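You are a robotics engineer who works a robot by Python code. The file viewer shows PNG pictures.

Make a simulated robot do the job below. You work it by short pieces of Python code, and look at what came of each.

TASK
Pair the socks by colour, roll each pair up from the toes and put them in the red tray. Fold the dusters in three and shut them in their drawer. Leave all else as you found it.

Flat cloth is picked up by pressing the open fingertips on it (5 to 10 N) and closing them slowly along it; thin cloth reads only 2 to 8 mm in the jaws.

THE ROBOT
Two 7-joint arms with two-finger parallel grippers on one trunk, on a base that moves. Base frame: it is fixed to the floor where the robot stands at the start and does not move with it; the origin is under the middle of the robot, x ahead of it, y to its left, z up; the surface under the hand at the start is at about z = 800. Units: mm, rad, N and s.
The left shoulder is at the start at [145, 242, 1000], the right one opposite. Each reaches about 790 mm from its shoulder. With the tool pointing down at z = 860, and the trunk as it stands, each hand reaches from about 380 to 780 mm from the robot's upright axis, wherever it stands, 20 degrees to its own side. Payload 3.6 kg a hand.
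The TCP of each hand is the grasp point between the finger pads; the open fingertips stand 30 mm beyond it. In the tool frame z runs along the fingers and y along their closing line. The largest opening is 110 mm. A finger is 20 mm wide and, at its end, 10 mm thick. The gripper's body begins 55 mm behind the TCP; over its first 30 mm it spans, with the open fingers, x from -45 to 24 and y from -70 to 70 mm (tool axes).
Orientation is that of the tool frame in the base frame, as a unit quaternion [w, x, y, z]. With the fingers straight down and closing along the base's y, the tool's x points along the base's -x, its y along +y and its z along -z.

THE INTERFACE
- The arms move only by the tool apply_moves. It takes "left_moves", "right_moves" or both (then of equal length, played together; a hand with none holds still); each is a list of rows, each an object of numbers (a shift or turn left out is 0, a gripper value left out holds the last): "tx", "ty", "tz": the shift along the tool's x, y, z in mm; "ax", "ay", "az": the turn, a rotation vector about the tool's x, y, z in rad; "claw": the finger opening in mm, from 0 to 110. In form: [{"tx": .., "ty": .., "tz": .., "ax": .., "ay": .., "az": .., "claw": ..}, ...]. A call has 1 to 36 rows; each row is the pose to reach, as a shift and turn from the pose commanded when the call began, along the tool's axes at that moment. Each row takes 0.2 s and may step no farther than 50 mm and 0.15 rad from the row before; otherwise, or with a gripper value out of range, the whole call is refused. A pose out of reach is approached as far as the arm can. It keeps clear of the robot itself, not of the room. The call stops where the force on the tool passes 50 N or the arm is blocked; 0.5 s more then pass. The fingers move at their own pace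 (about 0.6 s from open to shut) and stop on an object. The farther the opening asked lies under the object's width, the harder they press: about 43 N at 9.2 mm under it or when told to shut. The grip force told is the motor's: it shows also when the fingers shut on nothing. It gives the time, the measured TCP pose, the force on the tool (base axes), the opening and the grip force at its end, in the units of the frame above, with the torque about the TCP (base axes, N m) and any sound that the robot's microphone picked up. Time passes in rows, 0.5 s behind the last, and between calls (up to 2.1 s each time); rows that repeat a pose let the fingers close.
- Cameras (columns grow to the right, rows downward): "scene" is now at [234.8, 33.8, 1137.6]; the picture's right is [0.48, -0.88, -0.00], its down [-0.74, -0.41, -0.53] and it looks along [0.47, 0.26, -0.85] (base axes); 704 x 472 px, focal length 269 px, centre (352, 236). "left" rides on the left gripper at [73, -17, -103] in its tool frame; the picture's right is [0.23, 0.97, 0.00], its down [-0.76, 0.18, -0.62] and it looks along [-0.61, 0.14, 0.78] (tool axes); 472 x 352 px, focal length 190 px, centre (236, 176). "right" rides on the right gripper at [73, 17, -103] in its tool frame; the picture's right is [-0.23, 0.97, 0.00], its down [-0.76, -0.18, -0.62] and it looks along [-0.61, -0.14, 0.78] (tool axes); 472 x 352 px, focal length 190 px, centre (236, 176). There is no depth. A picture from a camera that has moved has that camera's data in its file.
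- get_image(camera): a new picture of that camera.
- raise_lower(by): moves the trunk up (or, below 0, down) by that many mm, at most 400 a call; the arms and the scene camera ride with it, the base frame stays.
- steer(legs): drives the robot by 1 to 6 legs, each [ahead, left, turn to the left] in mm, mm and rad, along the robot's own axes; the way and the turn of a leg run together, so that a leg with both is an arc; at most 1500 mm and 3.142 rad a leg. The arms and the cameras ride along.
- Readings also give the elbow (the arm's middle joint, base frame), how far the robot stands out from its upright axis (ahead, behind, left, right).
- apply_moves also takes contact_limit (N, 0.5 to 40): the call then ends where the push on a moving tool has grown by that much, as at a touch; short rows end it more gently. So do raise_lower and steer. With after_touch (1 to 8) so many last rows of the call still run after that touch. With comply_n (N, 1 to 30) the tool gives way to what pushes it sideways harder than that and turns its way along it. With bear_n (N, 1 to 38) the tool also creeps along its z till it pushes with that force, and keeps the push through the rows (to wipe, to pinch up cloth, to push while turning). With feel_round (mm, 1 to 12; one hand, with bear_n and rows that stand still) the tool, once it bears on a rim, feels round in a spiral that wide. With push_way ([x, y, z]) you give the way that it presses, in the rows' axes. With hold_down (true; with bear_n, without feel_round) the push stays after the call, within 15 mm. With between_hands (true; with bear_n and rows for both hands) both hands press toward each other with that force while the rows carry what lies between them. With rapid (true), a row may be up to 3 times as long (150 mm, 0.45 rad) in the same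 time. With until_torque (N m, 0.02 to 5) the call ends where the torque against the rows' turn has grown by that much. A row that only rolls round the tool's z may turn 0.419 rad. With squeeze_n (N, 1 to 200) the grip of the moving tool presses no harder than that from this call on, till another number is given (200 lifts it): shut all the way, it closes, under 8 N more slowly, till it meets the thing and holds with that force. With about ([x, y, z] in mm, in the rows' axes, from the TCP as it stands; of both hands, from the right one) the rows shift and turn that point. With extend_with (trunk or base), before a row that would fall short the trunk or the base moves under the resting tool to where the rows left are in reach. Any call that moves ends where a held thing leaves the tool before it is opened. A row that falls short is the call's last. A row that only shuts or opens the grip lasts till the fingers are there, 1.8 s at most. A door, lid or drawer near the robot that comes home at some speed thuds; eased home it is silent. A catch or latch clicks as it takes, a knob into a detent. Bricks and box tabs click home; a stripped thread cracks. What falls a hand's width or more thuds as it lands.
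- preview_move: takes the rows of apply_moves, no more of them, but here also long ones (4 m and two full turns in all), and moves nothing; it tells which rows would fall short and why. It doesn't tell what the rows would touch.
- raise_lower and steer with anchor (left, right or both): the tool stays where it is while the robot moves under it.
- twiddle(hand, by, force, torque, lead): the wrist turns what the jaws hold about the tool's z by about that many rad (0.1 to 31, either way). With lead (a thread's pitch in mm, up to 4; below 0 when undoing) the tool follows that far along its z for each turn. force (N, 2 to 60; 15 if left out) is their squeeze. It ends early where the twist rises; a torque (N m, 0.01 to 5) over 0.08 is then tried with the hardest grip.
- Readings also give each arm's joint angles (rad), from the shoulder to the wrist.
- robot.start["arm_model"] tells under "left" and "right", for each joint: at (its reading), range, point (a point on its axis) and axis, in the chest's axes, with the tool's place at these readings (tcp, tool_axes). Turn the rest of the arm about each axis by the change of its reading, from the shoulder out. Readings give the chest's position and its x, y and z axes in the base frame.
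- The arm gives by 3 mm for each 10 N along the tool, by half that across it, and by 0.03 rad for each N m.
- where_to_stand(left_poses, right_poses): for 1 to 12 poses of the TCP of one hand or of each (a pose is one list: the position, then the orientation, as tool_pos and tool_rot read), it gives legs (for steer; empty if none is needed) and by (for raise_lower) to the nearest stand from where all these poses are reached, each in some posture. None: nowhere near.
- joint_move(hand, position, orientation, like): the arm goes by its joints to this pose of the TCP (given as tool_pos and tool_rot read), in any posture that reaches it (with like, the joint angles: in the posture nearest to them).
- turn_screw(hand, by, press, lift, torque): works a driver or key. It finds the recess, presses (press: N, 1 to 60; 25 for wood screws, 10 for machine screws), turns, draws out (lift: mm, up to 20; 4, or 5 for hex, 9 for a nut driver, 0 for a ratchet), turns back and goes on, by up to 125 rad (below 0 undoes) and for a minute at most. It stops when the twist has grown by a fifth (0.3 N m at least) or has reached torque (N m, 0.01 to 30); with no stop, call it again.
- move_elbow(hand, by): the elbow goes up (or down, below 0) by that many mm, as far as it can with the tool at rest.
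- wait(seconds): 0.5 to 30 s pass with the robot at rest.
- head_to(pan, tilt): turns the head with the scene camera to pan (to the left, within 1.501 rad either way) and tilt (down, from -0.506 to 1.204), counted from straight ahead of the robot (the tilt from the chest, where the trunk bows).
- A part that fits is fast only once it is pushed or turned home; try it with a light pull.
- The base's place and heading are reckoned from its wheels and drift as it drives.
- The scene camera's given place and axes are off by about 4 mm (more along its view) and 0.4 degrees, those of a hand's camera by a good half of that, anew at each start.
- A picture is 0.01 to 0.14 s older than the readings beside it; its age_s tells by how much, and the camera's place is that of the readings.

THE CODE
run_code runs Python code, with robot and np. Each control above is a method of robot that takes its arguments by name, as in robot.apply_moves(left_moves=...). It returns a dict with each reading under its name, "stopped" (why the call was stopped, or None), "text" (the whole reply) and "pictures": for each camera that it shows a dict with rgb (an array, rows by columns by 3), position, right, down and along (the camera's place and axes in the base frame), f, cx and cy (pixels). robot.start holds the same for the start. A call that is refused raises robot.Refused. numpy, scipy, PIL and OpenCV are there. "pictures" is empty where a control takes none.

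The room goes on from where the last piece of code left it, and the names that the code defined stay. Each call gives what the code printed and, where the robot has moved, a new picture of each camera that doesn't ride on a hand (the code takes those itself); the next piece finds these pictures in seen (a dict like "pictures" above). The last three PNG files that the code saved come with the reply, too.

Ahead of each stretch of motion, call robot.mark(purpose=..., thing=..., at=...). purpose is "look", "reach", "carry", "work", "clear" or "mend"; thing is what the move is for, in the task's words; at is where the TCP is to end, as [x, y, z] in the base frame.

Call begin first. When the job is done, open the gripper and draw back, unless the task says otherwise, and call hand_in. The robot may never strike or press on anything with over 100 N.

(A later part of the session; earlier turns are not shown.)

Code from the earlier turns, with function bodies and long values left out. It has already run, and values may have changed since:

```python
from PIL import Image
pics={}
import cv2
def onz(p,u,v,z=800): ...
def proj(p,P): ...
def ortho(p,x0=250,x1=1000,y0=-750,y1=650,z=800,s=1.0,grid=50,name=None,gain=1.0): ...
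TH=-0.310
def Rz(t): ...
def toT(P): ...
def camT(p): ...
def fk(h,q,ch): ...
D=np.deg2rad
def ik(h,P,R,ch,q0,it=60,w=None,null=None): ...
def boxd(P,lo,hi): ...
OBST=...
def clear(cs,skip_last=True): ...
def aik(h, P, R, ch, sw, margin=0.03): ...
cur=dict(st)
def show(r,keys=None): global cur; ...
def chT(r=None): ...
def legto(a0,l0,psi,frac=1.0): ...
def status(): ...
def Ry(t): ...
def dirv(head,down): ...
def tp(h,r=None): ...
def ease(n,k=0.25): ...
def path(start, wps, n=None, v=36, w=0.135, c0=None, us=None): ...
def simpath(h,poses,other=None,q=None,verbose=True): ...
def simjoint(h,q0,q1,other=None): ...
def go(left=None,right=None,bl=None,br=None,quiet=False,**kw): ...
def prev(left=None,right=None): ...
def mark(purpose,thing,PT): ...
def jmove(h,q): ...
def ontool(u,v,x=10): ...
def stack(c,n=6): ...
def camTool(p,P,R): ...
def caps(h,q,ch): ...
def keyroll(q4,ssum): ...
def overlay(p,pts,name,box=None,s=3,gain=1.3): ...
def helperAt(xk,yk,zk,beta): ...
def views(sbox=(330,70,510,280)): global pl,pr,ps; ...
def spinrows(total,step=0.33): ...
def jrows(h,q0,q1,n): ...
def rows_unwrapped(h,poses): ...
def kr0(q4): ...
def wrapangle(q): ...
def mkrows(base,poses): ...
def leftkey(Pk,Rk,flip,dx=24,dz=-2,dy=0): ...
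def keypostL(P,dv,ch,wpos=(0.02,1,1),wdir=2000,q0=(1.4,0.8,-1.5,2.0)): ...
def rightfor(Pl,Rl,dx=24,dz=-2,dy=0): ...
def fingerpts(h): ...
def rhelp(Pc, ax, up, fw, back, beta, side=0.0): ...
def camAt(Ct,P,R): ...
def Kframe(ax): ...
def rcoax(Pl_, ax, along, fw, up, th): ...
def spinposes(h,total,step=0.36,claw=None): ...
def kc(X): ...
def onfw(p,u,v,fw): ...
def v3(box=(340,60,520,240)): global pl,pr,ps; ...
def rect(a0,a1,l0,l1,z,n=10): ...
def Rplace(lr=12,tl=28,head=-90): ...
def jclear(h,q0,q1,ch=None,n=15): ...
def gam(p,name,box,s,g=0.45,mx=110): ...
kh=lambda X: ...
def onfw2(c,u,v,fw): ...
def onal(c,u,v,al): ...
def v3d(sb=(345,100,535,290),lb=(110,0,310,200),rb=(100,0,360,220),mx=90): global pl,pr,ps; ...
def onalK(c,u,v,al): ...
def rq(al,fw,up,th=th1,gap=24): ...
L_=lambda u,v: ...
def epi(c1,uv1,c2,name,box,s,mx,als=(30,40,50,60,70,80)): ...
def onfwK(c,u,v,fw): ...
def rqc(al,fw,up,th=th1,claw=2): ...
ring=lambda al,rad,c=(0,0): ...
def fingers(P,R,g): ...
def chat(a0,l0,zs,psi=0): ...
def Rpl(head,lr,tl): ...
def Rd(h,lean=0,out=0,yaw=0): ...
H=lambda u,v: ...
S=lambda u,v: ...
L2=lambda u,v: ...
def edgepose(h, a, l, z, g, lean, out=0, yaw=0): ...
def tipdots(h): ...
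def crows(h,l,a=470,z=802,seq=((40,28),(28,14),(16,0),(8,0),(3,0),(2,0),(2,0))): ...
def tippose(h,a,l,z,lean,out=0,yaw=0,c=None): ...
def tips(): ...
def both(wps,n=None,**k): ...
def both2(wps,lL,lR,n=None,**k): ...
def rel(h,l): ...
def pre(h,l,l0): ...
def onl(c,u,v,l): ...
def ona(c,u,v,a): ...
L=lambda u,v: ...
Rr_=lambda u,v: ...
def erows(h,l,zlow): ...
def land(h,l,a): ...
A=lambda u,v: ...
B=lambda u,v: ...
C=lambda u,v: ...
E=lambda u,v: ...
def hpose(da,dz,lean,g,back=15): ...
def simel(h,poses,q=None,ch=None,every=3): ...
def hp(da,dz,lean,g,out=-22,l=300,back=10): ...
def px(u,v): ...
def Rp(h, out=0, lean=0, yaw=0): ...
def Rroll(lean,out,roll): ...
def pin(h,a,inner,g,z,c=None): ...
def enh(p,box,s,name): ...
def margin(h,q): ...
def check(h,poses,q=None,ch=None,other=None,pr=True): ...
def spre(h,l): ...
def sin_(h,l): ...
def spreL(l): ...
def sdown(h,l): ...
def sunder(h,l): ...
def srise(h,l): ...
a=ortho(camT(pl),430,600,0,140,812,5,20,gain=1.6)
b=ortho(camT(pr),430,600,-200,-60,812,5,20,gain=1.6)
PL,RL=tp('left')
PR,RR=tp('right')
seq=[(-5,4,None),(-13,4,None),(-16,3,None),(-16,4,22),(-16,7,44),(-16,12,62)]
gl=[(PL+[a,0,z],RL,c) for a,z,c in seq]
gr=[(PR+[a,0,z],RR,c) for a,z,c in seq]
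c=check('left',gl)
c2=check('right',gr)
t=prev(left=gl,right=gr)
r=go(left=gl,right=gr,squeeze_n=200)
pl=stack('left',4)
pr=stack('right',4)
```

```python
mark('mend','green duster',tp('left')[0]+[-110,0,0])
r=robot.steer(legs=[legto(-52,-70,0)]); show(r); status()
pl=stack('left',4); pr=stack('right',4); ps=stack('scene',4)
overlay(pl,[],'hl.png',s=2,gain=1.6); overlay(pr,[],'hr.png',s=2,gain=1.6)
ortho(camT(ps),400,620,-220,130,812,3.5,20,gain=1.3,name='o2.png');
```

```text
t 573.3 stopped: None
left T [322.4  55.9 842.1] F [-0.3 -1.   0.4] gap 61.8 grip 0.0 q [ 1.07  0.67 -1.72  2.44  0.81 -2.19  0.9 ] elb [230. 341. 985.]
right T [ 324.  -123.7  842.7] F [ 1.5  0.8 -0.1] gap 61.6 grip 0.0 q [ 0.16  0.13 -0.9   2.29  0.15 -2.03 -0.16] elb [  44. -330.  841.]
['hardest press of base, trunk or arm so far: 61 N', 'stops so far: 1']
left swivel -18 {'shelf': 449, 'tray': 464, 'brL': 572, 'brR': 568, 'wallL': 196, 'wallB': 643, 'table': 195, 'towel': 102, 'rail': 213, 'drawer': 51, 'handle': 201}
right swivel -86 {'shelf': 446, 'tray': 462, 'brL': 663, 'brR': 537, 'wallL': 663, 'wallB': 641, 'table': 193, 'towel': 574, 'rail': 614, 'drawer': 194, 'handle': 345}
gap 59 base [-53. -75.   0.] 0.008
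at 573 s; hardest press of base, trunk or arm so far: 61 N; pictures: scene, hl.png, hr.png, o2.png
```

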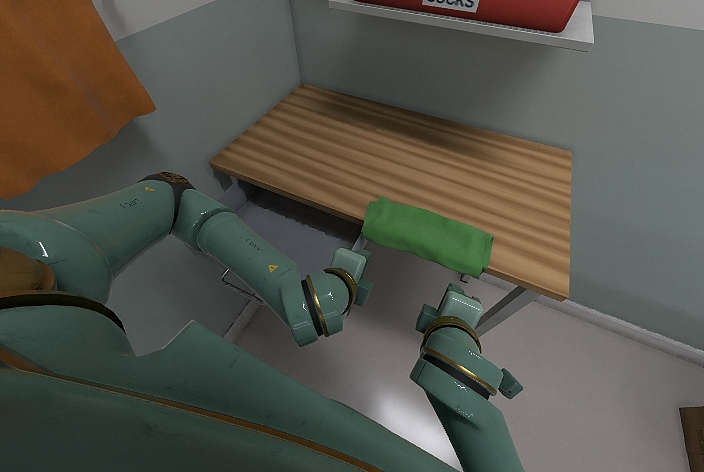

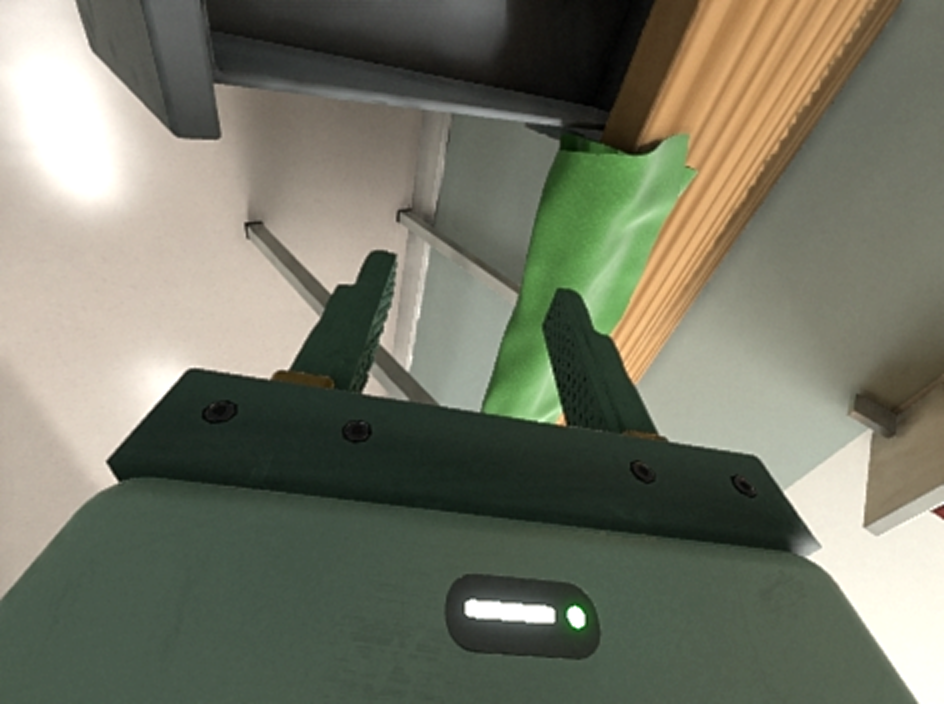

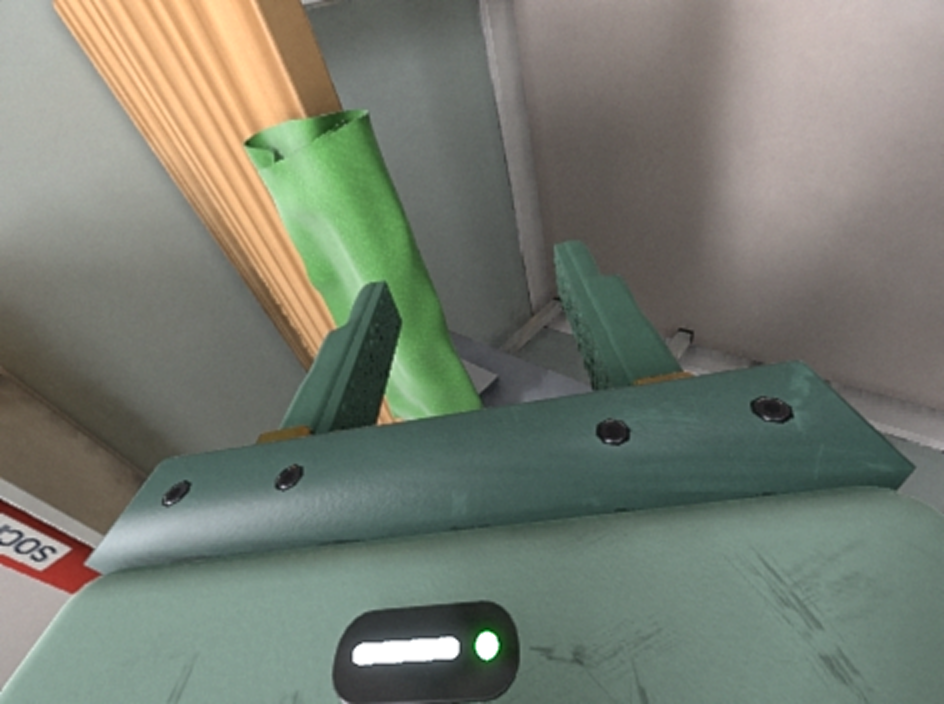

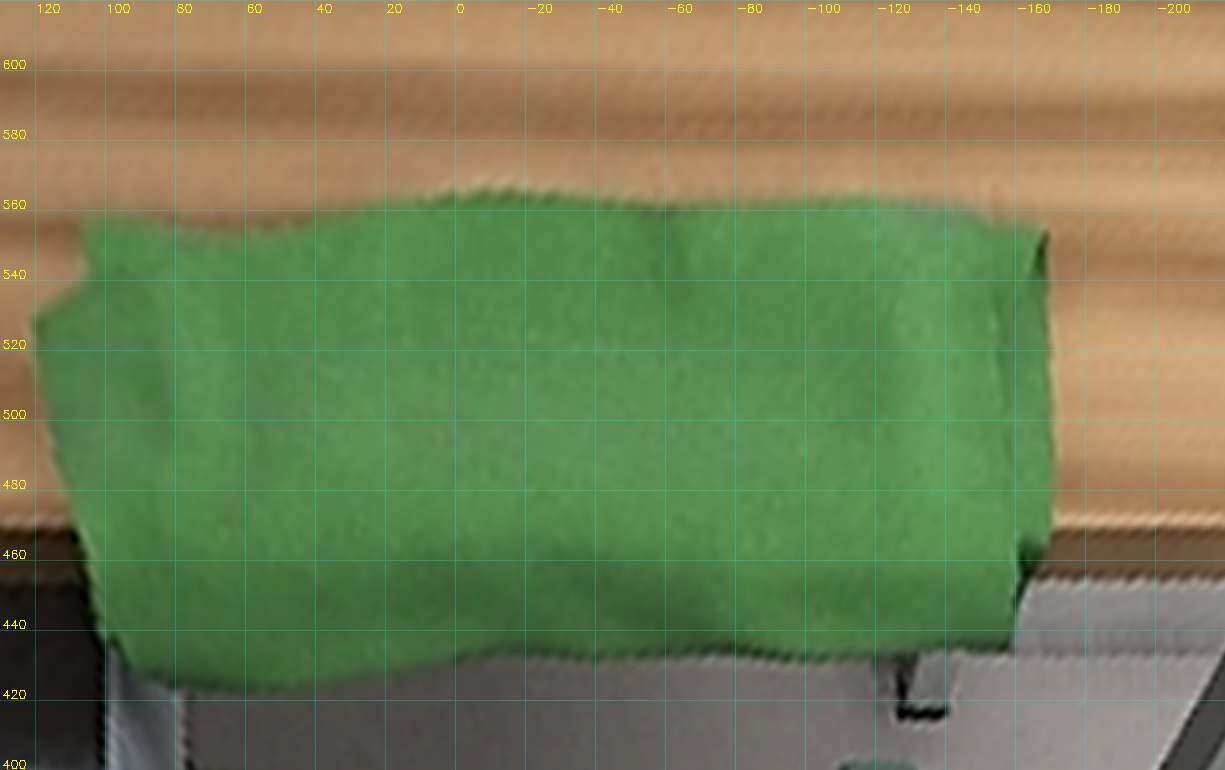

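```python
def gmask(p,kind='green'):
    im=np.asarray(p['rgb']).astype(float); R,G,B=im[...,0],im[...,1],im[...,2]
    if kind=='green': return (G>R*1.2)&(G>B*1.35)
    if kind=='orange': return (R>G*1.55)&(G>B*1.6)
    if kind=='blue': return (B>R*1.5)&(B>G*1.15)
def carve(ps_,l,a0=400,a1=520,z0=730,z1=850,kind='green',s=6,name=None):
    A,Z=np.meshgrid(np.arange(a0,a1,1/s),np.arange(z1,z0,-1/s)); out=np.zeros(A.shape+(3,),np.uint8)
    for k,p_ in enumerate(ps_):
        m=gmask(p_,kind).astype(np.float32); uv,w=proj(camT(p_),np.stack([A,np.full_like(A,l),Z],-1))
        out[...,k]=(cv2.remap(m,uv[...,0].astype(np.float32)-0.5,uv[...,1].astype(np.float32)-0.5,cv2.INTER_LINEAR)>0.5)*200
    out=out.copy()
    for a in range(int(a0),int(a1),10):
        cv2.line(out,(int((a-a0)*s),0),(int((a-a0)*s),out.shape[0]),(90,90,90),1); cv2.putText(out,str(a),(int((a-a0)*s)+1,12),0,0.4,(255,255,255),1)
    for z in range(int(z0),int(z1),10):
        cv2.line(out,(0,int((z1-z)*s)),(out.shape[1],int((z1-z)*s)),(90,90,90),1); cv2.putText(out,str(z),(1,int((z1-z)*s)-2),0,0.4,(255,255,255),1)
    if name: Image.fromarray(out).save(name)
    return out
Image.fromarray(np.hstack([carve([pl,ps],58),carve([pr,ps],-130)])).save('c.png')
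# table edge as the hand cameras see it now
for p_,pts in [(pl,[(648,110),(700,5),(612,110)]),(pr,[(300,100),(262,5),(335,90)])]:
    hT=camT(p_); print([onz(hT,u/2,v/2,z).round(1) for (u,v),z in zip(pts,(802,802,780))])
```

```text
[array([469. , 126.7, 802. ]), array([474. , 169.6, 802. ]), array([473.5, 121.8, 780. ])]
[array([ 464.6, -195.8,  802. ]), array([ 462.2, -231.8,  802. ]), array([ 466.4, -195.7,  780. ])]
at 573 s; hardest press of base, trunk or arm so far: 61 N; pictures: c.png
```

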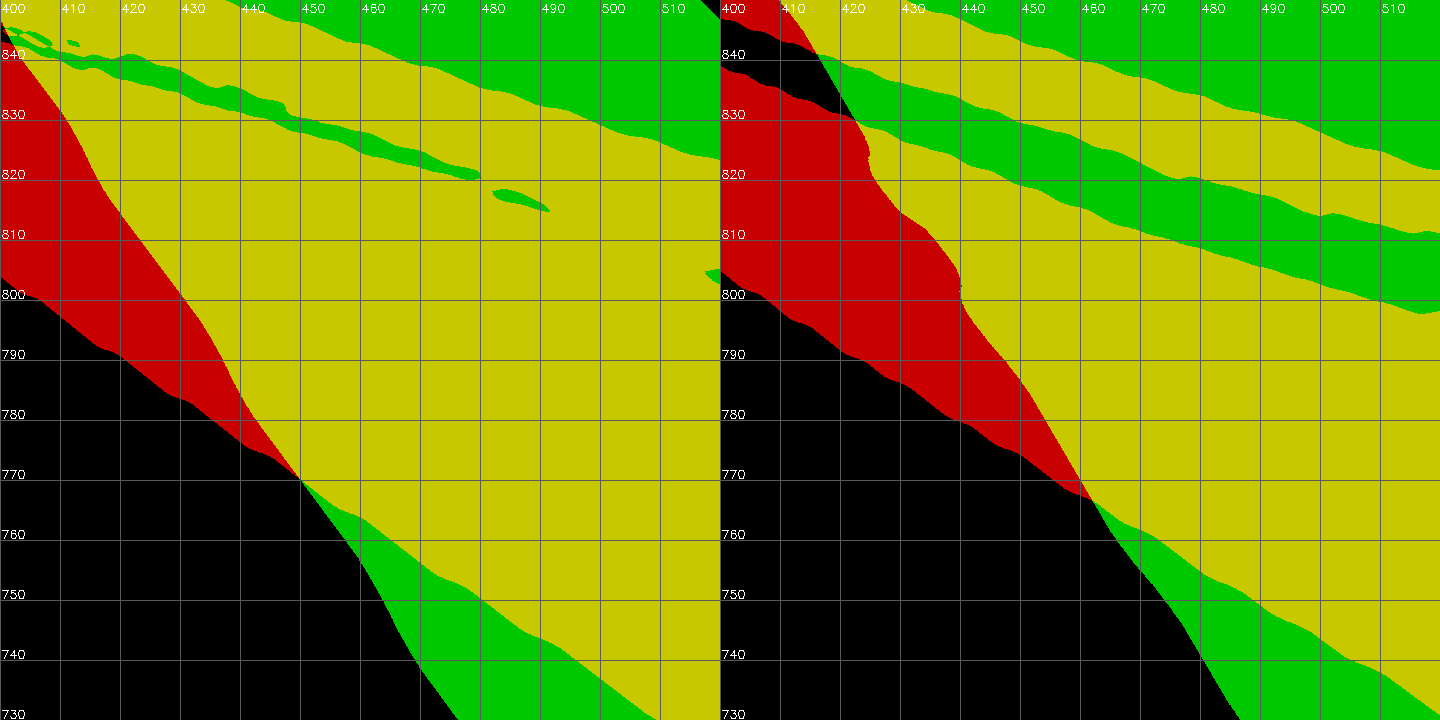

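```python
pics['pl1']=pl; pics['pr1']=pr
gL,gR=52,-124
gl=path(tp('left'),[edgepose('left',385,gL,778,76,62),edgepose('left',425,gL,757,84,78)],c0=62,w=0.12)
gr=path(tp('right'),[edgepose('right',385,gR,778,76,62),edgepose('right',425,gR,757,84,78)],c0=62,n=len(gl))
ext=lambda h,l:[edgepose(h,455,l,756,84,78),edgepose(h,483,l,756,84,78),edgepose(h,466,l,778,70,78),edgepose(h,461,l,800,6,78)]
c=check('left',gl+ext('left',gL)); c2=check('right',gr+ext('right',gR)); t=prev(left=gl,right=gr)
q=c[0]
for P,R,_ in [gl[-1]]+ext('left',gL):
    q,_,_=ik('left',P,R,chT(),q); cs=caps('left',q,chT()); lo,hi=OBST['drawer']
    print([round(boxd(a+(b-a)*np.linspace(0,1,12)[:,None],lo,hi).min()-r) for a,b,r in cs],(P+R@[73,-17,-103]).round())
```

```text
chk left 11 err 0.0 jmargin (0.11, 4) q2min 0.51 swivel (-17, 2, -2) {'table': 69, 'drawer': 10} [ 1.13  0.54 -1.98  1.92  0.04 -1.92  1.04]
chk right 11 err 0.0 jmargin (0.25, 4) q2min 0.16 swivel (-83, -54, -58) {'table': 69} [ 0.44  0.32 -1.16  1.81 -0.55 -1.41  0.27]
preview: every row is in reach
[133, 37, 21, 11, 11, 35, 65] [300. 125. 809.]
[143, 26, 20, 11, 10, 35, 64] [330. 125. 808.]
[153, 24, 20, 11, 10, 35, 64] [358. 125. 808.]
[153, 38, 33, 12, 25, 44, 71] [340. 125. 823.]
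[145, 31, 25, 11, 16, 38, 67] [328. 125. 814.]
at 573 s; hardest press of base, trunk or arm so far: 61 N; pictures: scene
```

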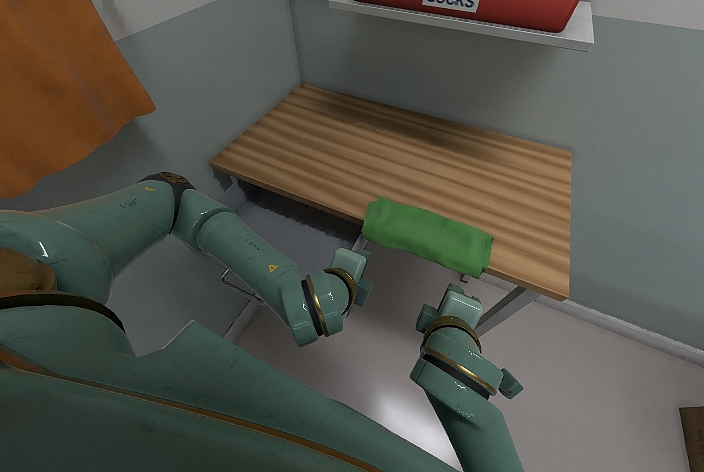

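```python
gL=50; LV=76
gl=path(tp('left'),[edgepose('left',385,gL,778,76,62),edgepose('left',425,gL,757,84,LV)],c0=62,w=0.12)
gr=path(tp('right'),[edgepose('right',385,gR,778,76,62),edgepose('right',425,gR,757,84,LV)],c0=62,n=len(gl))
c=check('left',gl); c2=check('right',gr); t=prev(left=gl,right=gr)
assert c[1]<1 and c2[1]<1 and 'every row' in t
mark('reach','green duster',gl[-1][0])
r=go(left=gl,right=gr)
pl=stack('left',4); pr=stack('right',4)
ed=lambda ls:[[475.5,l,z] for l in ls for z in (802,780)]
overlay(pl,ed((125,150,180,210)),'hl.png',s=3,gain=1.7); overlay(pr,ed((-195,-215,-240,-270)),'hr.png',s=3,gain=1.6)
Image.fromarray(np.hstack([carve([pl,pics['pl1'],ps],58),carve([pr,pics['pr1'],ps],-130)])).save('c.png')
```

```text
chk left 6 err 0.0 jmargin (0.12, 4) q2min 0.55 swivel (-17, -6, -6) {'drawer': 13} [ 1.08  0.55 -1.98  1.98  0.05 -1.98  1.03]
chk right 6 err 0.0 jmargin (0.26, 4) q2min 0.17 swivel (-82, -61, -61) {} [ 0.39  0.33 -1.16  1.87 -0.54 -1.45  0.25]
preview: every row is in reach
t 575.2 stopped: None
left T [406.   49.1 804.7] F [-1.  -1.9  0.6] gap 85.0 grip 0.1 q [ 1.08  0.55 -1.97  1.98  0.05 -1.98  1.02] elb [241. 311. 971.]
right T [ 406.3 -124.1  804.8] F [ 1.1  1.2 -0.4] gap 82.6 grip 0.0 q [ 0.38  0.33 -1.16  1.87 -0.55 -1.44  0.24] elb [ 105. -390.  859.]
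["left joints allow a turn about the tool's z of: [4.712, -3.665]", "right joints allow a turn about the tool's z of: [2.618, -4.887]", 'hardest press of base, trunk or arm so far: 61 N', 'stops so far: 1']
at 575 s; hardest press of base, trunk or arm so far: 61 N; pictures: scene, hl.png, hr.png, c.png
```

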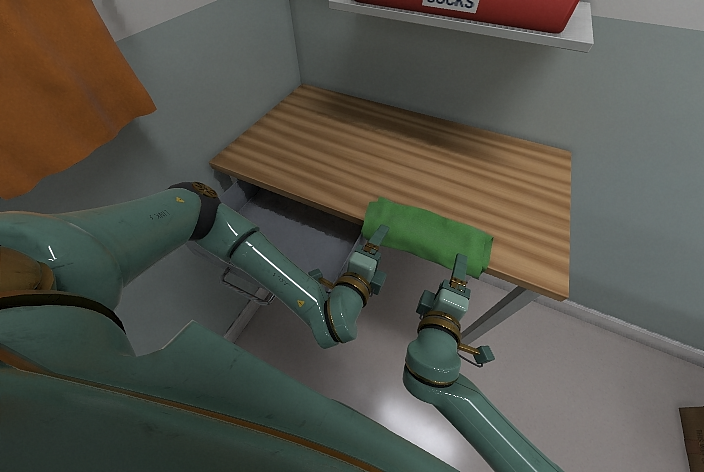

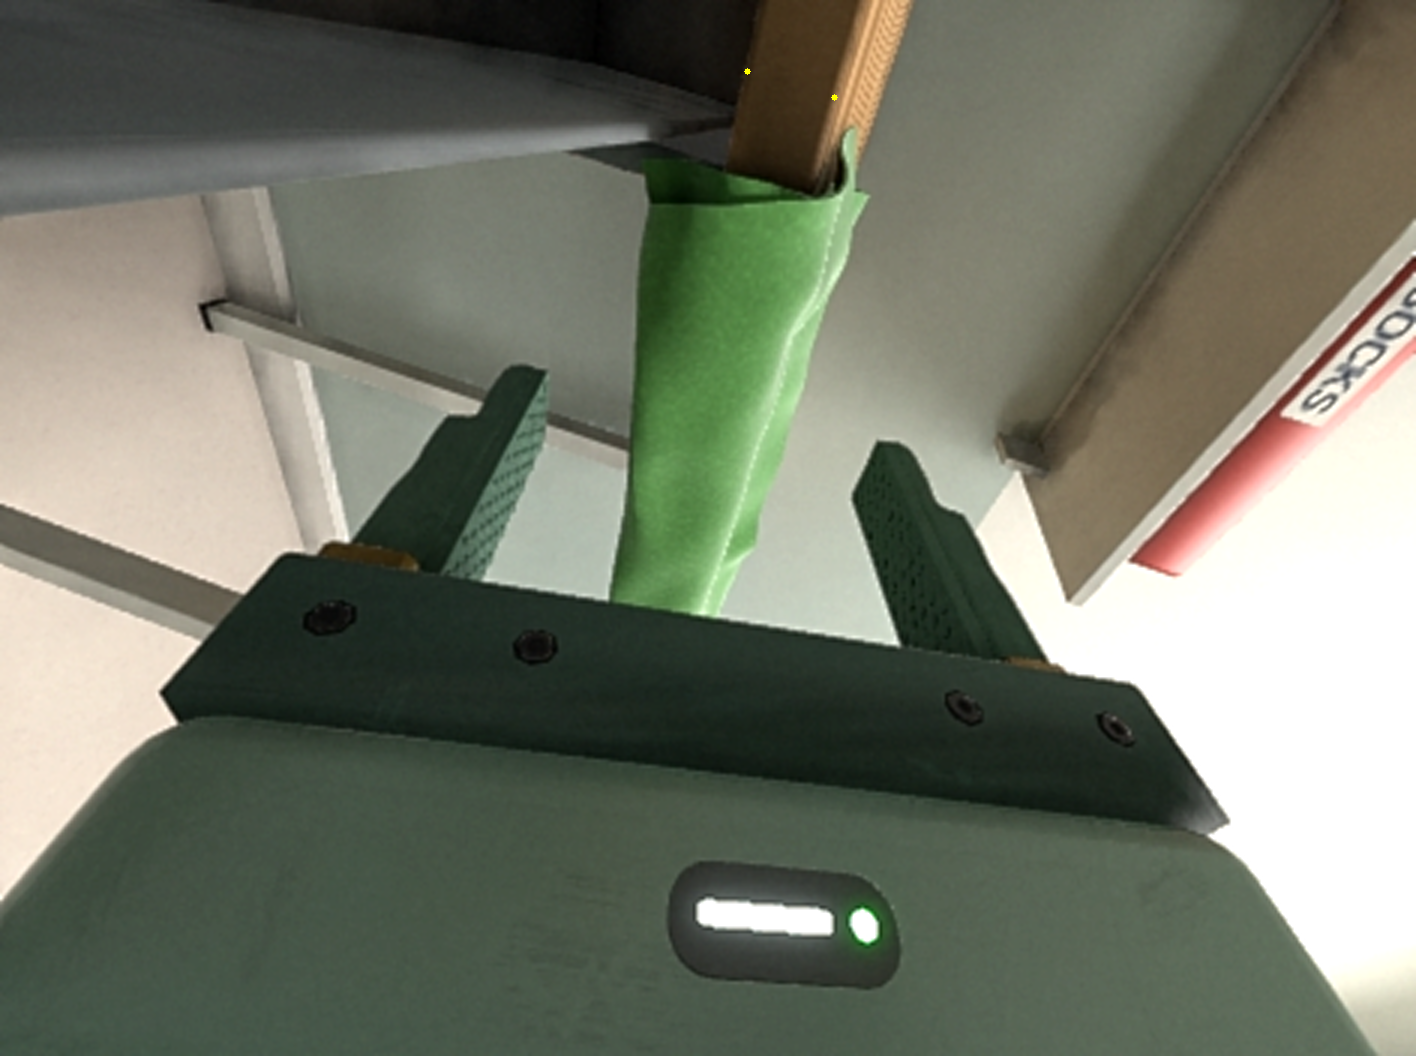

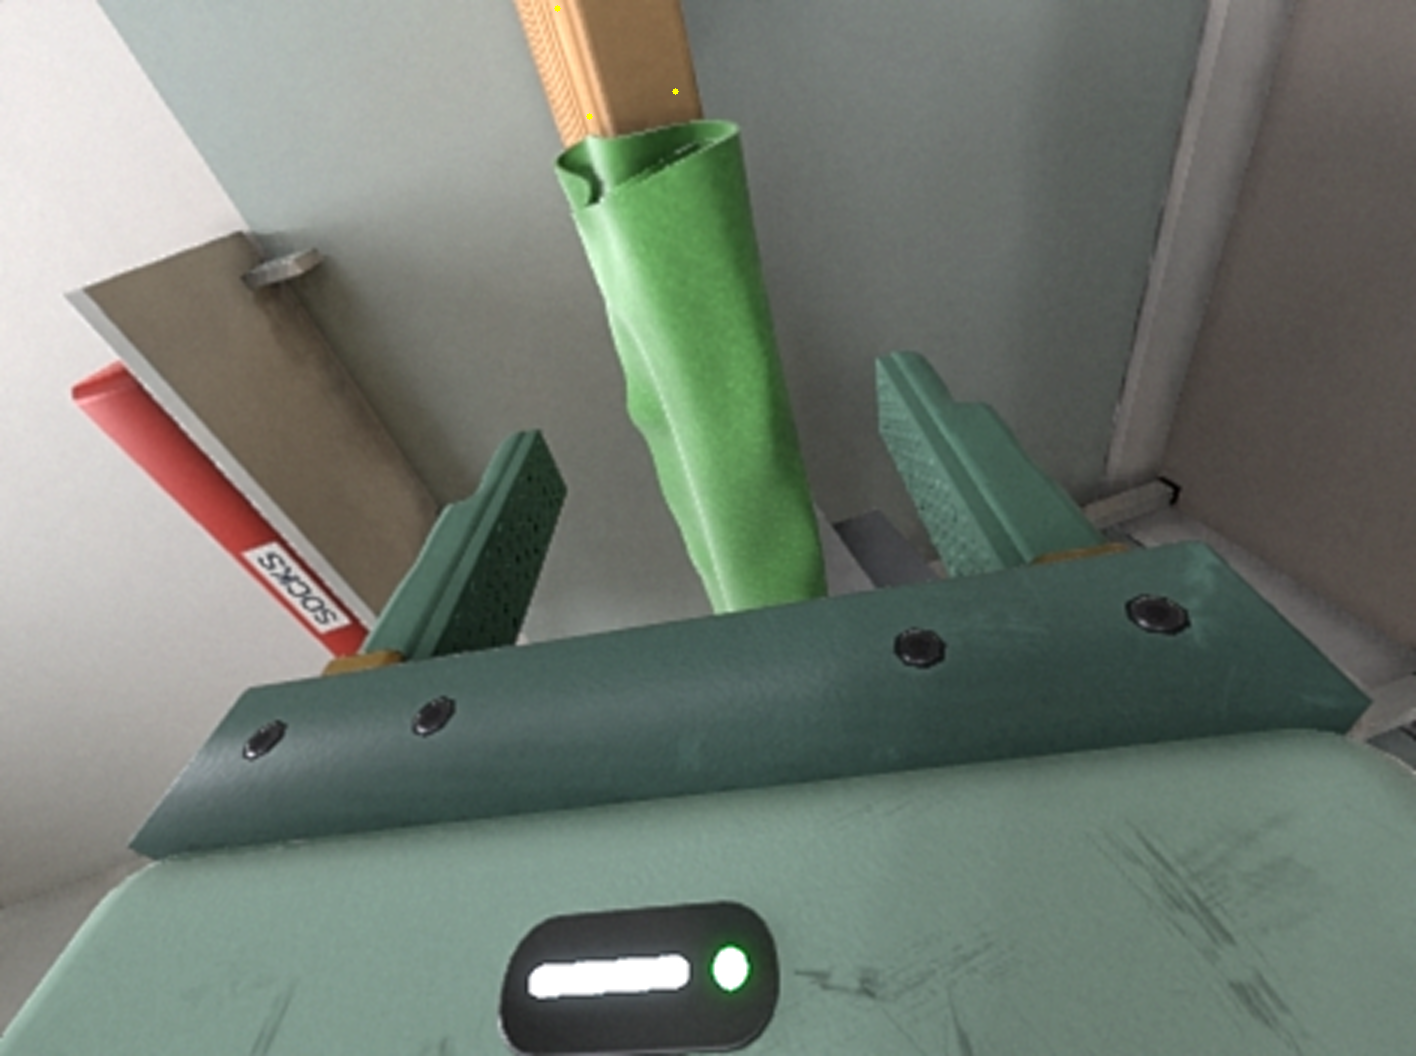

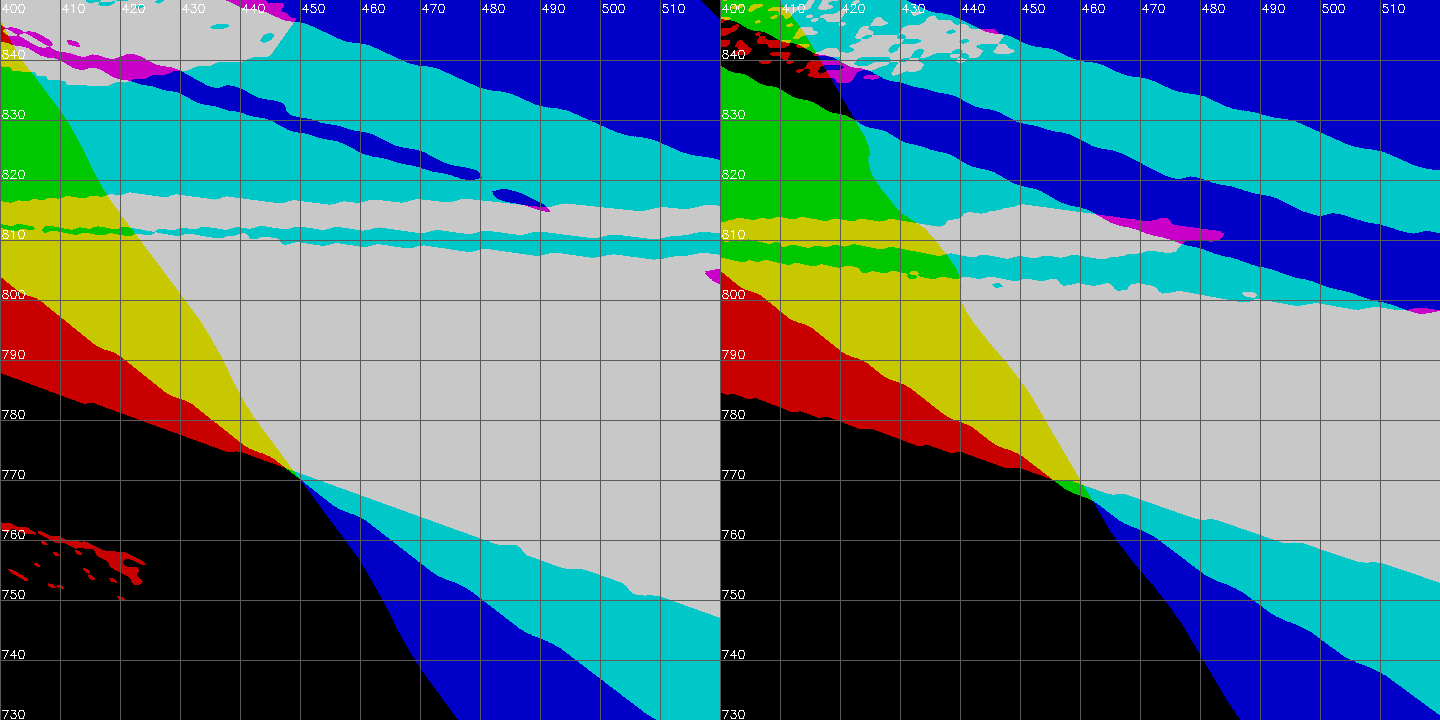

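```python
sl=[(440,757,82),(462,757,78),(478,757,76),(480,762,70),(471,771,60),(463,783,48),(460,794,36),(460,799,24),(460,800,14)]
sr=[(442,756,80),(466,756,76),(483,756,74),(484,761,68),(473,767,60),(464,778,48),(459,790,36),(458,795,24),(458,796,14)]
gl=[edgepose('left',a,gL,z,g,LV) for a,z,g in sl]; gr=[edgepose('right',a,gR,z,g,LV) for a,z,g in sr]
c=check('left',gl); c2=check('right',gr); t=prev(left=gl,right=gr)
assert c[1]<1 and c2[1]<1 and 'every row' in t
mark('reach','green duster',gl[-1][0])
r=go(left=gl,right=gr)
pl=stack('left',4); pr=stack('right',4)
overlay(pl,[],'hl.png',box=(150,20,350,220),s=5,gain=1.7); overlay(pr,[],'hr.png',box=(120,20,320,220),s=5,gain=1.6)
```

```text
chk left 9 err 0.0 jmargin (0.56, 4) q2min 0.51 swivel (-4, 1, -3) {'table': 72, 'drawer': 12} [ 1.14  0.55 -1.97  1.95  0.07 -1.9   1.  ]
chk right 9 err 0.0 jmargin (0.68, 4) q2min 0.29 swivel (-60, -55, -59) {'table': 68} [ 0.43  0.32 -1.13  1.83 -0.51 -1.41  0.22]
preview: every row is in reach
t 577.5 stopped: None
left T [432.5  50.5 814.2] F [-0.4 -1.9 -0.1] gap 14.1 grip 0.1 q [ 1.16  0.55 -1.98  1.96  0.08 -1.92  1.01] elb [254. 311. 987.]
right T [ 429.9 -123.9  810.6] F [ 1.2  1.5 -0.2] gap 13.8 grip 0.3 q [ 0.43  0.32 -1.13  1.83 -0.51 -1.42  0.22] elb [ 120. -385.  861.]
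["left joints allow a turn about the tool's z of: [4.712, -3.665]", "right joints allow a turn about the tool's z of: [2.443, -4.712]", 'hardest press of base, trunk or arm so far: 61 N', 'stops so far: 1']
at 577 s; hardest press of base, trunk or arm so far: 61 N; pictures: scene, hl.png, hr.png
```

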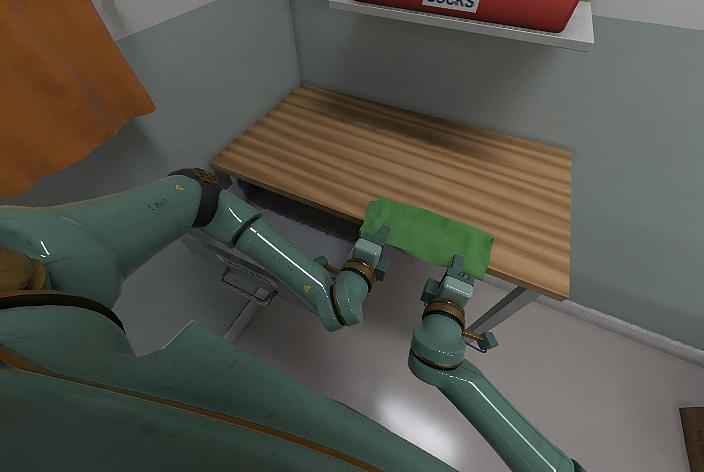

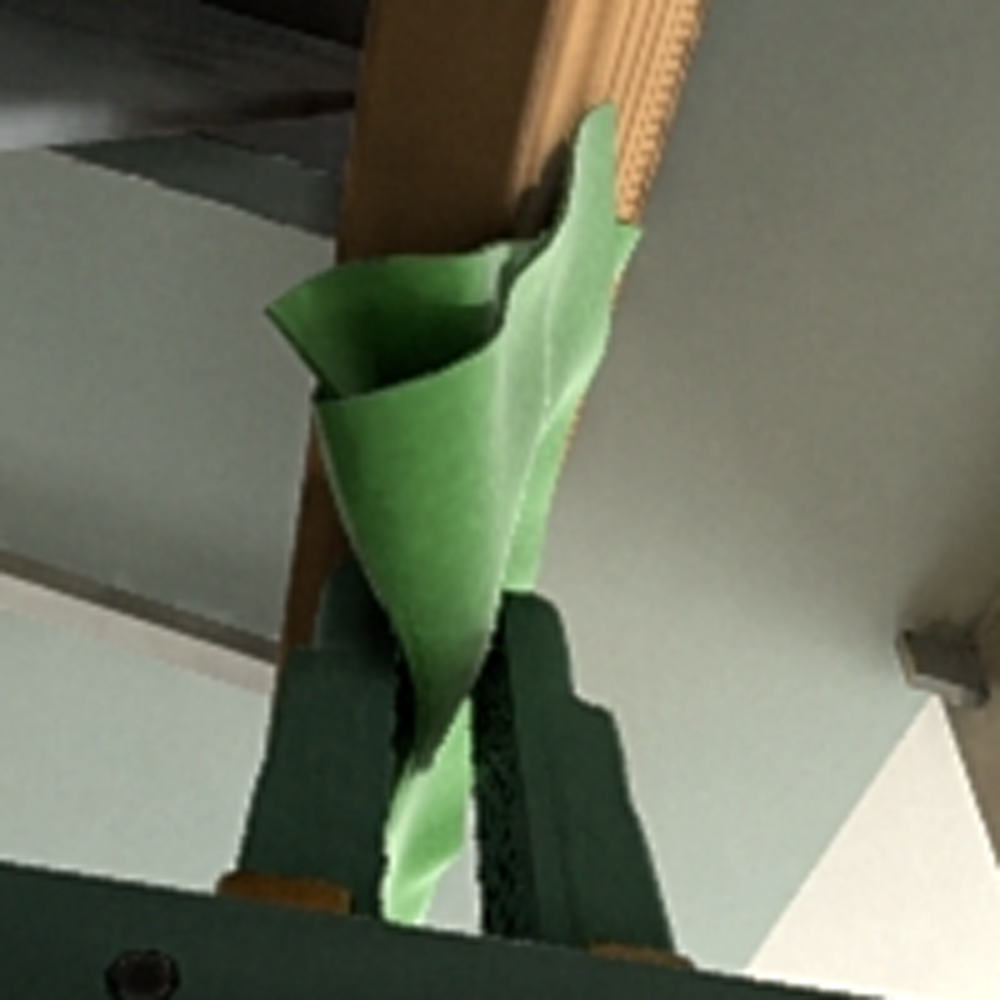

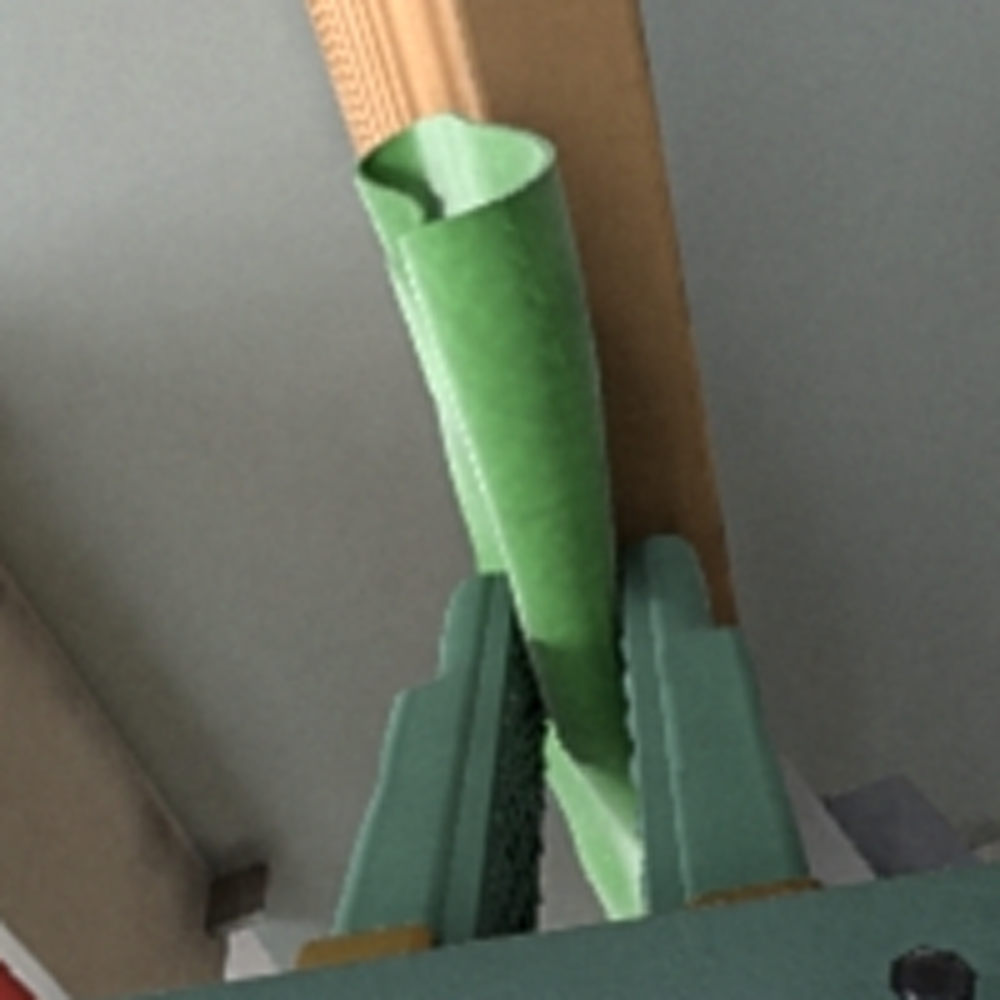

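```python
gl=[edgepose('left',460,gL,z,g,LV)[:2]+(1.5,) for z,g in [(801,8),(801,6),(801,6)]]; gr=[edgepose('right',458,gR,z,g,LV)[:2]+(1.5,) for z,g in [(797,8),(797,6),(797,6)]]
mark('reach','green duster',gl[-1][0])
r=go(left=gl,right=gr)
pl=stack('left',4); pr=stack('right',4)
overlay(pl,[],'hl.png',box=(150,20,350,220),s=4,gain=1.7); overlay(pr,[],'hr.png',box=(120,20,320,220),s=4,gain=1.6)
```

```text
t 578.1 stopped: None
left T [431.3  49.7 812.3] F [-0.6 -1.9  1. ] gap 3.0 grip 42.5 q [ 1.15  0.55 -1.98  1.95  0.07 -1.91  1.02] elb [253. 311. 986.]
right T [ 430.3 -123.7  807. ] F [ 1.5  1.5 -0.2] gap 3.0 grip 42.8 q [ 0.43  0.32 -1.14  1.82 -0.52 -1.41  0.23] elb [ 120. -385.  861.]
["left joints allow a turn about the tool's z of: [4.712, -3.665]", "right joints allow a turn about the tool's z of: [2.443, -4.712]", 'hardest press of base, trunk or arm so far: 61 N', 'stops so far: 1']
at 578 s; hardest press of base, trunk or arm so far: 61 N; pictures: scene, hl.png, hr.png
```

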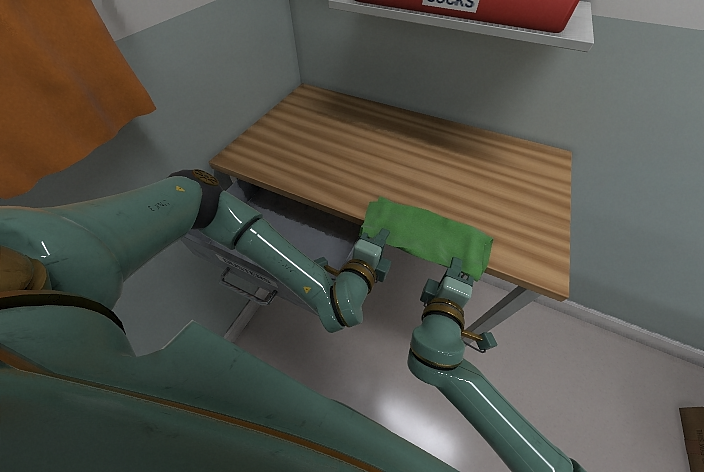

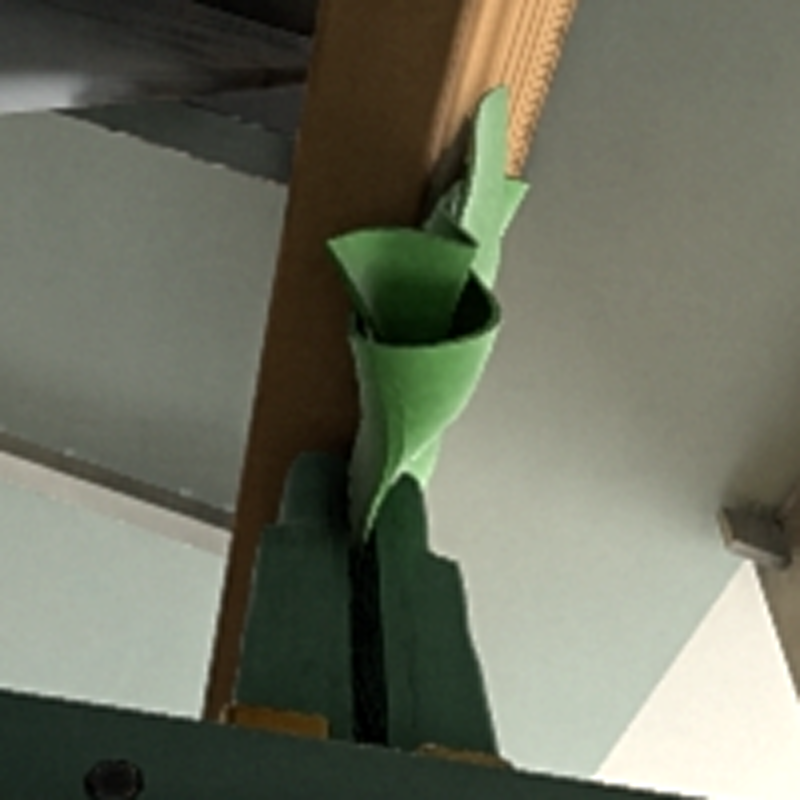

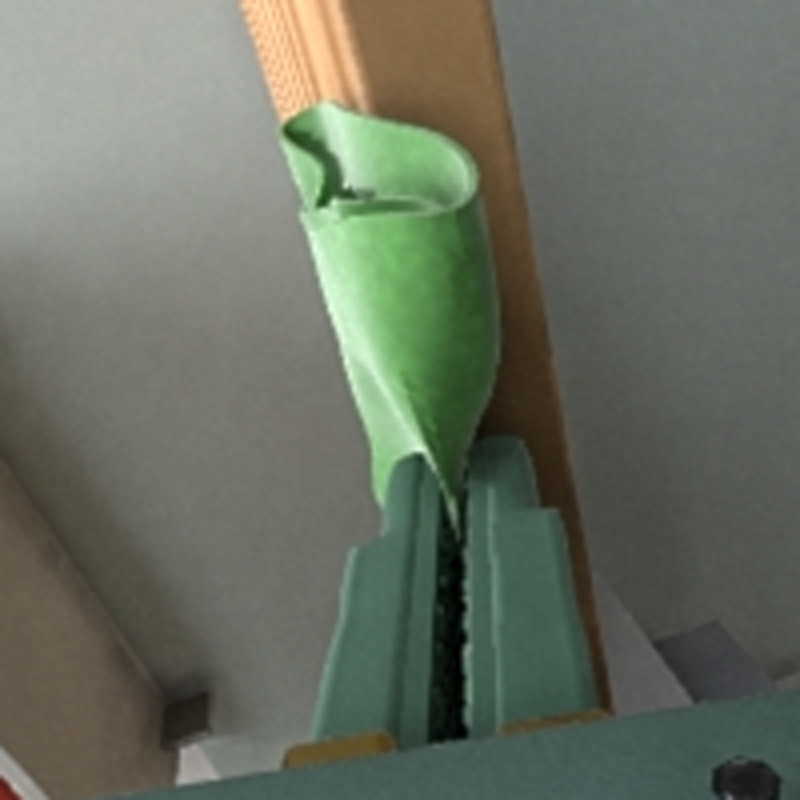

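```python
def baseT():
    x,y,th=cur['robot x, y, heading']; b=toT([x,y,0]); return b[0],b[1],th-TH
def chAt(a,l,psi):
    a0,l0,p0=baseT(); c,C=chT(); Rr=Rz(psi-p0)
    return Rr@(c-[a0,l0,0])+[a,l,0],Rr@C
def ride(P,R,a,l,psi):
    a0,l0,p0=baseT(); Rr=Rz(psi-p0); return Rr@(np.asarray(P)-[a0,l0,0])+[a,l,0],Rr@R
OBST['drawer']=([264,95,660],[279,519,776]); OBST['dsideR']=([264,104,660],[478,113,771]); OBST['dsideL']=([264,501,660],[478,510,771]); OBST['table']=([474,-333,778],[992,592,802])
tL,tR=tp('left'),tp('right'); lL,lR=tL[0][1],tR[0][1]
lift=[(464,830,70),(472,880,52),(466,935,32),(455,965,22)]
gl,gr=both2(lift,lL,lR,w=0.12)
ql=check('left',gl)[0]; qr=check('right',gr)[0]; t=prev(left=gl,right=gr)
dL,dR=368,194
lay=[(445,830,8),(445,786,6),(415,755,4),(375,722,0),(342,696,-3)]
for (ba,bl_,psi) in [(-52,-75,30),(-20,-50,30),(0,-60,38),(-40,0,20)]:
    ch=chAt(ba,bl_,D(psi)); print('base',ba,bl_,psi)
    for h,g,q,l in (('left',gl,ql,dL),('right',gr,qr,dR)):
        P,R=ride(g[-1][0],g[-1][1],ba,bl_,D(psi)); print('  ',h,(P+30*R[:,2]).round())
        pth=path((P,R),[tippose(h,440,l,930,12)]+[tippose(h,a,l,z,ln) for a,z,ln in lay])
        check(h,pth,q=q,ch=ch)
```

```text
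chk left 10 err 0.0 jmargin (0.31, 4) q2min 0.56 swivel (-4, -2, -2) {'drawer': 46, 'dsideR': 29} [ 1.75  0.62 -1.52  2.04  1.82 -1.89  0.44]
chk right 10 err 88.7 jmargin (0.12, 2) q2min -0.28 swivel (-94, -60, -94) {} [ 0.6  -0.28 -0.42  2.04  0.65 -2.46 -0.34]
preview: every row is in reach
base -52 -75 30
   left [329. 284. 965.]
chk left 18 err 0.0 jmargin (0.52, 4) q2min 0.2 swivel (-15, -3, -11) {'table': 28, 'towel': -7, 'rail': 19, 'drawer': 10, 'handle': 63, 'dsideL': 64} [ 1.23  0.39 -1.43  1.06  1.66 -1.59 -0.93]
   right [414. 133. 965.]
chk right 17 err 90.2 jmargin (0.05, 2) q2min -0.35 swivel (-93, -75, -79) {'table': 28, 'drawer': 10, 'handle': 71, 'dsideR': 45} [ 0.73 -0.23 -0.67  1.12  0.95 -2.11  0.38]
base -20 -50 30
   left [361. 309. 965.]
chk left 17 err 0.0 jmargin (0.51, 4) q2min 0.34 swivel (-13, -3, -9) {'wallL': 63, 'table': 28, 'towel': -32, 'rail': 4, 'drawer': 10, 'handle': 63, 'dsideL': 64} [ 1.2   0.49 -1.47  1.31  1.64 -1.61 -0.77]
   right [446. 158. 965.]
chk right 17 err 107.0 jmargin (0.11, 6) q2min -0.28 swivel (-93, -78, -80) {'table': 28, 'drawer': 10, 'handle': 71, 'dsideR': 45} [ 0.61 -0.18 -0.7   1.34  1.01 -2.24  0.5 ]
base 0 -60 38
   left [327. 349. 965.]
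chk left 19 err 0.0 jmargin (0.51, 4) q2min 0.15 swivel (-16, -2, -12) {'wallL': 65, 'table': 28, 'towel': -30, 'rail': 4, 'drawer': 10, 'handle': 63, 'dsideL': 64} [ 1.22  0.33 -1.47  1.18  1.63 -1.63 -0.86]
   right [433. 211. 965.]
chk right 19 err 119.8 jmargin (0.07, 6) q2min -0.32 swivel (-99, -92, -92) {'table': 28, 'drawer': 10, 'handle': 71, 'dsideR': 45} [ 0.45 -0.2  -0.51  1.5   0.9  -2.36  0.52]
base -40 0 20
   left [397. 288. 965.]
chk left 15 err 0.0 jmargin (0.51, 4) q2min 0.55 swivel (-10, -3, -5) {'wallL': 26, 'table': 28, 'towel': -62, 'rail': -2, 'drawer': 10, 'handle': 63, 'dsideL': 64} [ 1.18  0.65 -1.5   1.51  1.62 -1.57 -0.55]
   right [455. 124. 965.]
chk right 15 err 97.8 jmargin (0.1, 6) q2min -0.28 swivel (-92, -65, -70) {'table': 28, 'drawer': 10, 'handle': 71, 'dsideR': 45} [ 0.69 -0.14 -0.88  1.3   1.13 -2.18  0.45]
at 578 s; hardest press of base, trunk or arm so far: 61 N; pictures: scene
```

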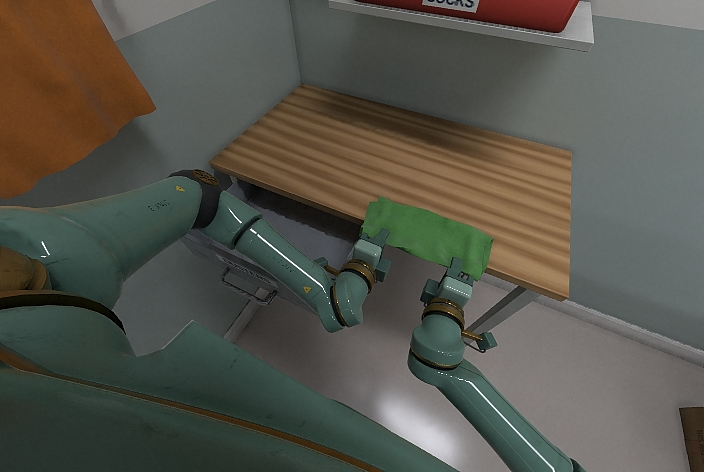

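```python
ch0=chT()
for sw in (-45,-30,-15,-5):
    print(sw,[(q.round(2),fk('right',q,ch0)[2][3].round()) for q in aik('right',*tp('right'),ch0,D(sw)) if q[5]<0])
keys=[(440,925,14),(445,786,6),(342,696,-3)]
res=[]
for ba in (-80,-52,-20,10,40):
  for bl_ in (-160,-130,-100,-75,-50):
    for psi in (15,22,30,38,46):
      ch=chAt(ba,bl_,D(psi)); ok=True; tw=1e9; q2m=9; q4m=9; jm=9
      for h,l in (('left',dL-8),('right',dR-8)):
        for a,z,ln in keys:
            P,R,_=tippose(h,a,l,z,ln); qs=[q for q in aik(h,P,R,ch,D(-8)) if q[5]<0]
            if not qs: ok=False; break
            q=qs[0]; q4m=min(q4m,q[3]); q2m=min(q2m,q[1])
            if h=='left': tw=min(tw,clear(caps(h,q,ch))['towel'])
        if not ok: break
      if ok: res.append((round(tw),round(q2m,2),round(q4m,2),ba,bl_,psi))
res=[r_ for r_ in res if r_[1]>-0.15 and r_[2]>0.6]
for r_ in sorted(res,reverse=True)[:15]: print(r_)
```

```text
-45 [(array([ 0.62,  0.37, -1.36,  1.82, -0.34, -1.6 ,  0.45]), array([ 167., -400.,  884.]))]
-30 [(array([ 0.83,  0.39, -1.61,  1.82, -0.13, -1.8 ,  0.69]), array([ 214., -404.,  915.]))]
-15 [(array([ 1.04,  0.36, -1.86,  1.82,  0.11, -1.97,  0.95]), array([ 257., -395.,  951.]))]
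-5 [(array([ 1.17,  0.31, -2.02,  1.82,  0.27, -2.07,  1.13]), array([ 282., -382.,  977.]))]
(43, np.float64(0.06), np.float64(0.86), 40, -100, 46)
(43, np.float64(0.04), np.float64(0.64), -20, -100, 38)
(43, np.float64(0.03), np.float64(0.72), 40, -130, 46)
(43, np.float64(0.01), np.float64(0.82), 10, -130, 38)
(43, np.float64(-0.02), np.float64(1.06), 40, -130, 38)
(43, np.float64(-0.06), np.float64(0.72), -52, -100, 30)
(43, np.float64(-0.1), np.float64(0.66), 10, -75, 46)
(43, np.float64(-0.1), np.float64(0.65), 10, -160, 38)
(43, np.float64(-0.13), np.float64(0.94), 40, -160, 38)
(41, np.float64(0.11), np.float64(0.94), 10, -100, 38)
(39, np.float64(0.06), np.float64(0.76), -20, -75, 38)
(33, np.float64(0.06), np.float64(0.95), 40, -75, 46)
(32, np.float64(-0.09), np.float64(0.76), 10, -50, 46)
(30, np.float64(-0.07), np.float64(1.01), -20, -100, 30)
(29, np.float64(0.04), np.float64(0.82), -52, -75, 30)
at 578 s; hardest press of base, trunk or arm so far: 61 N; pictures: none, as the robot has not moved
```

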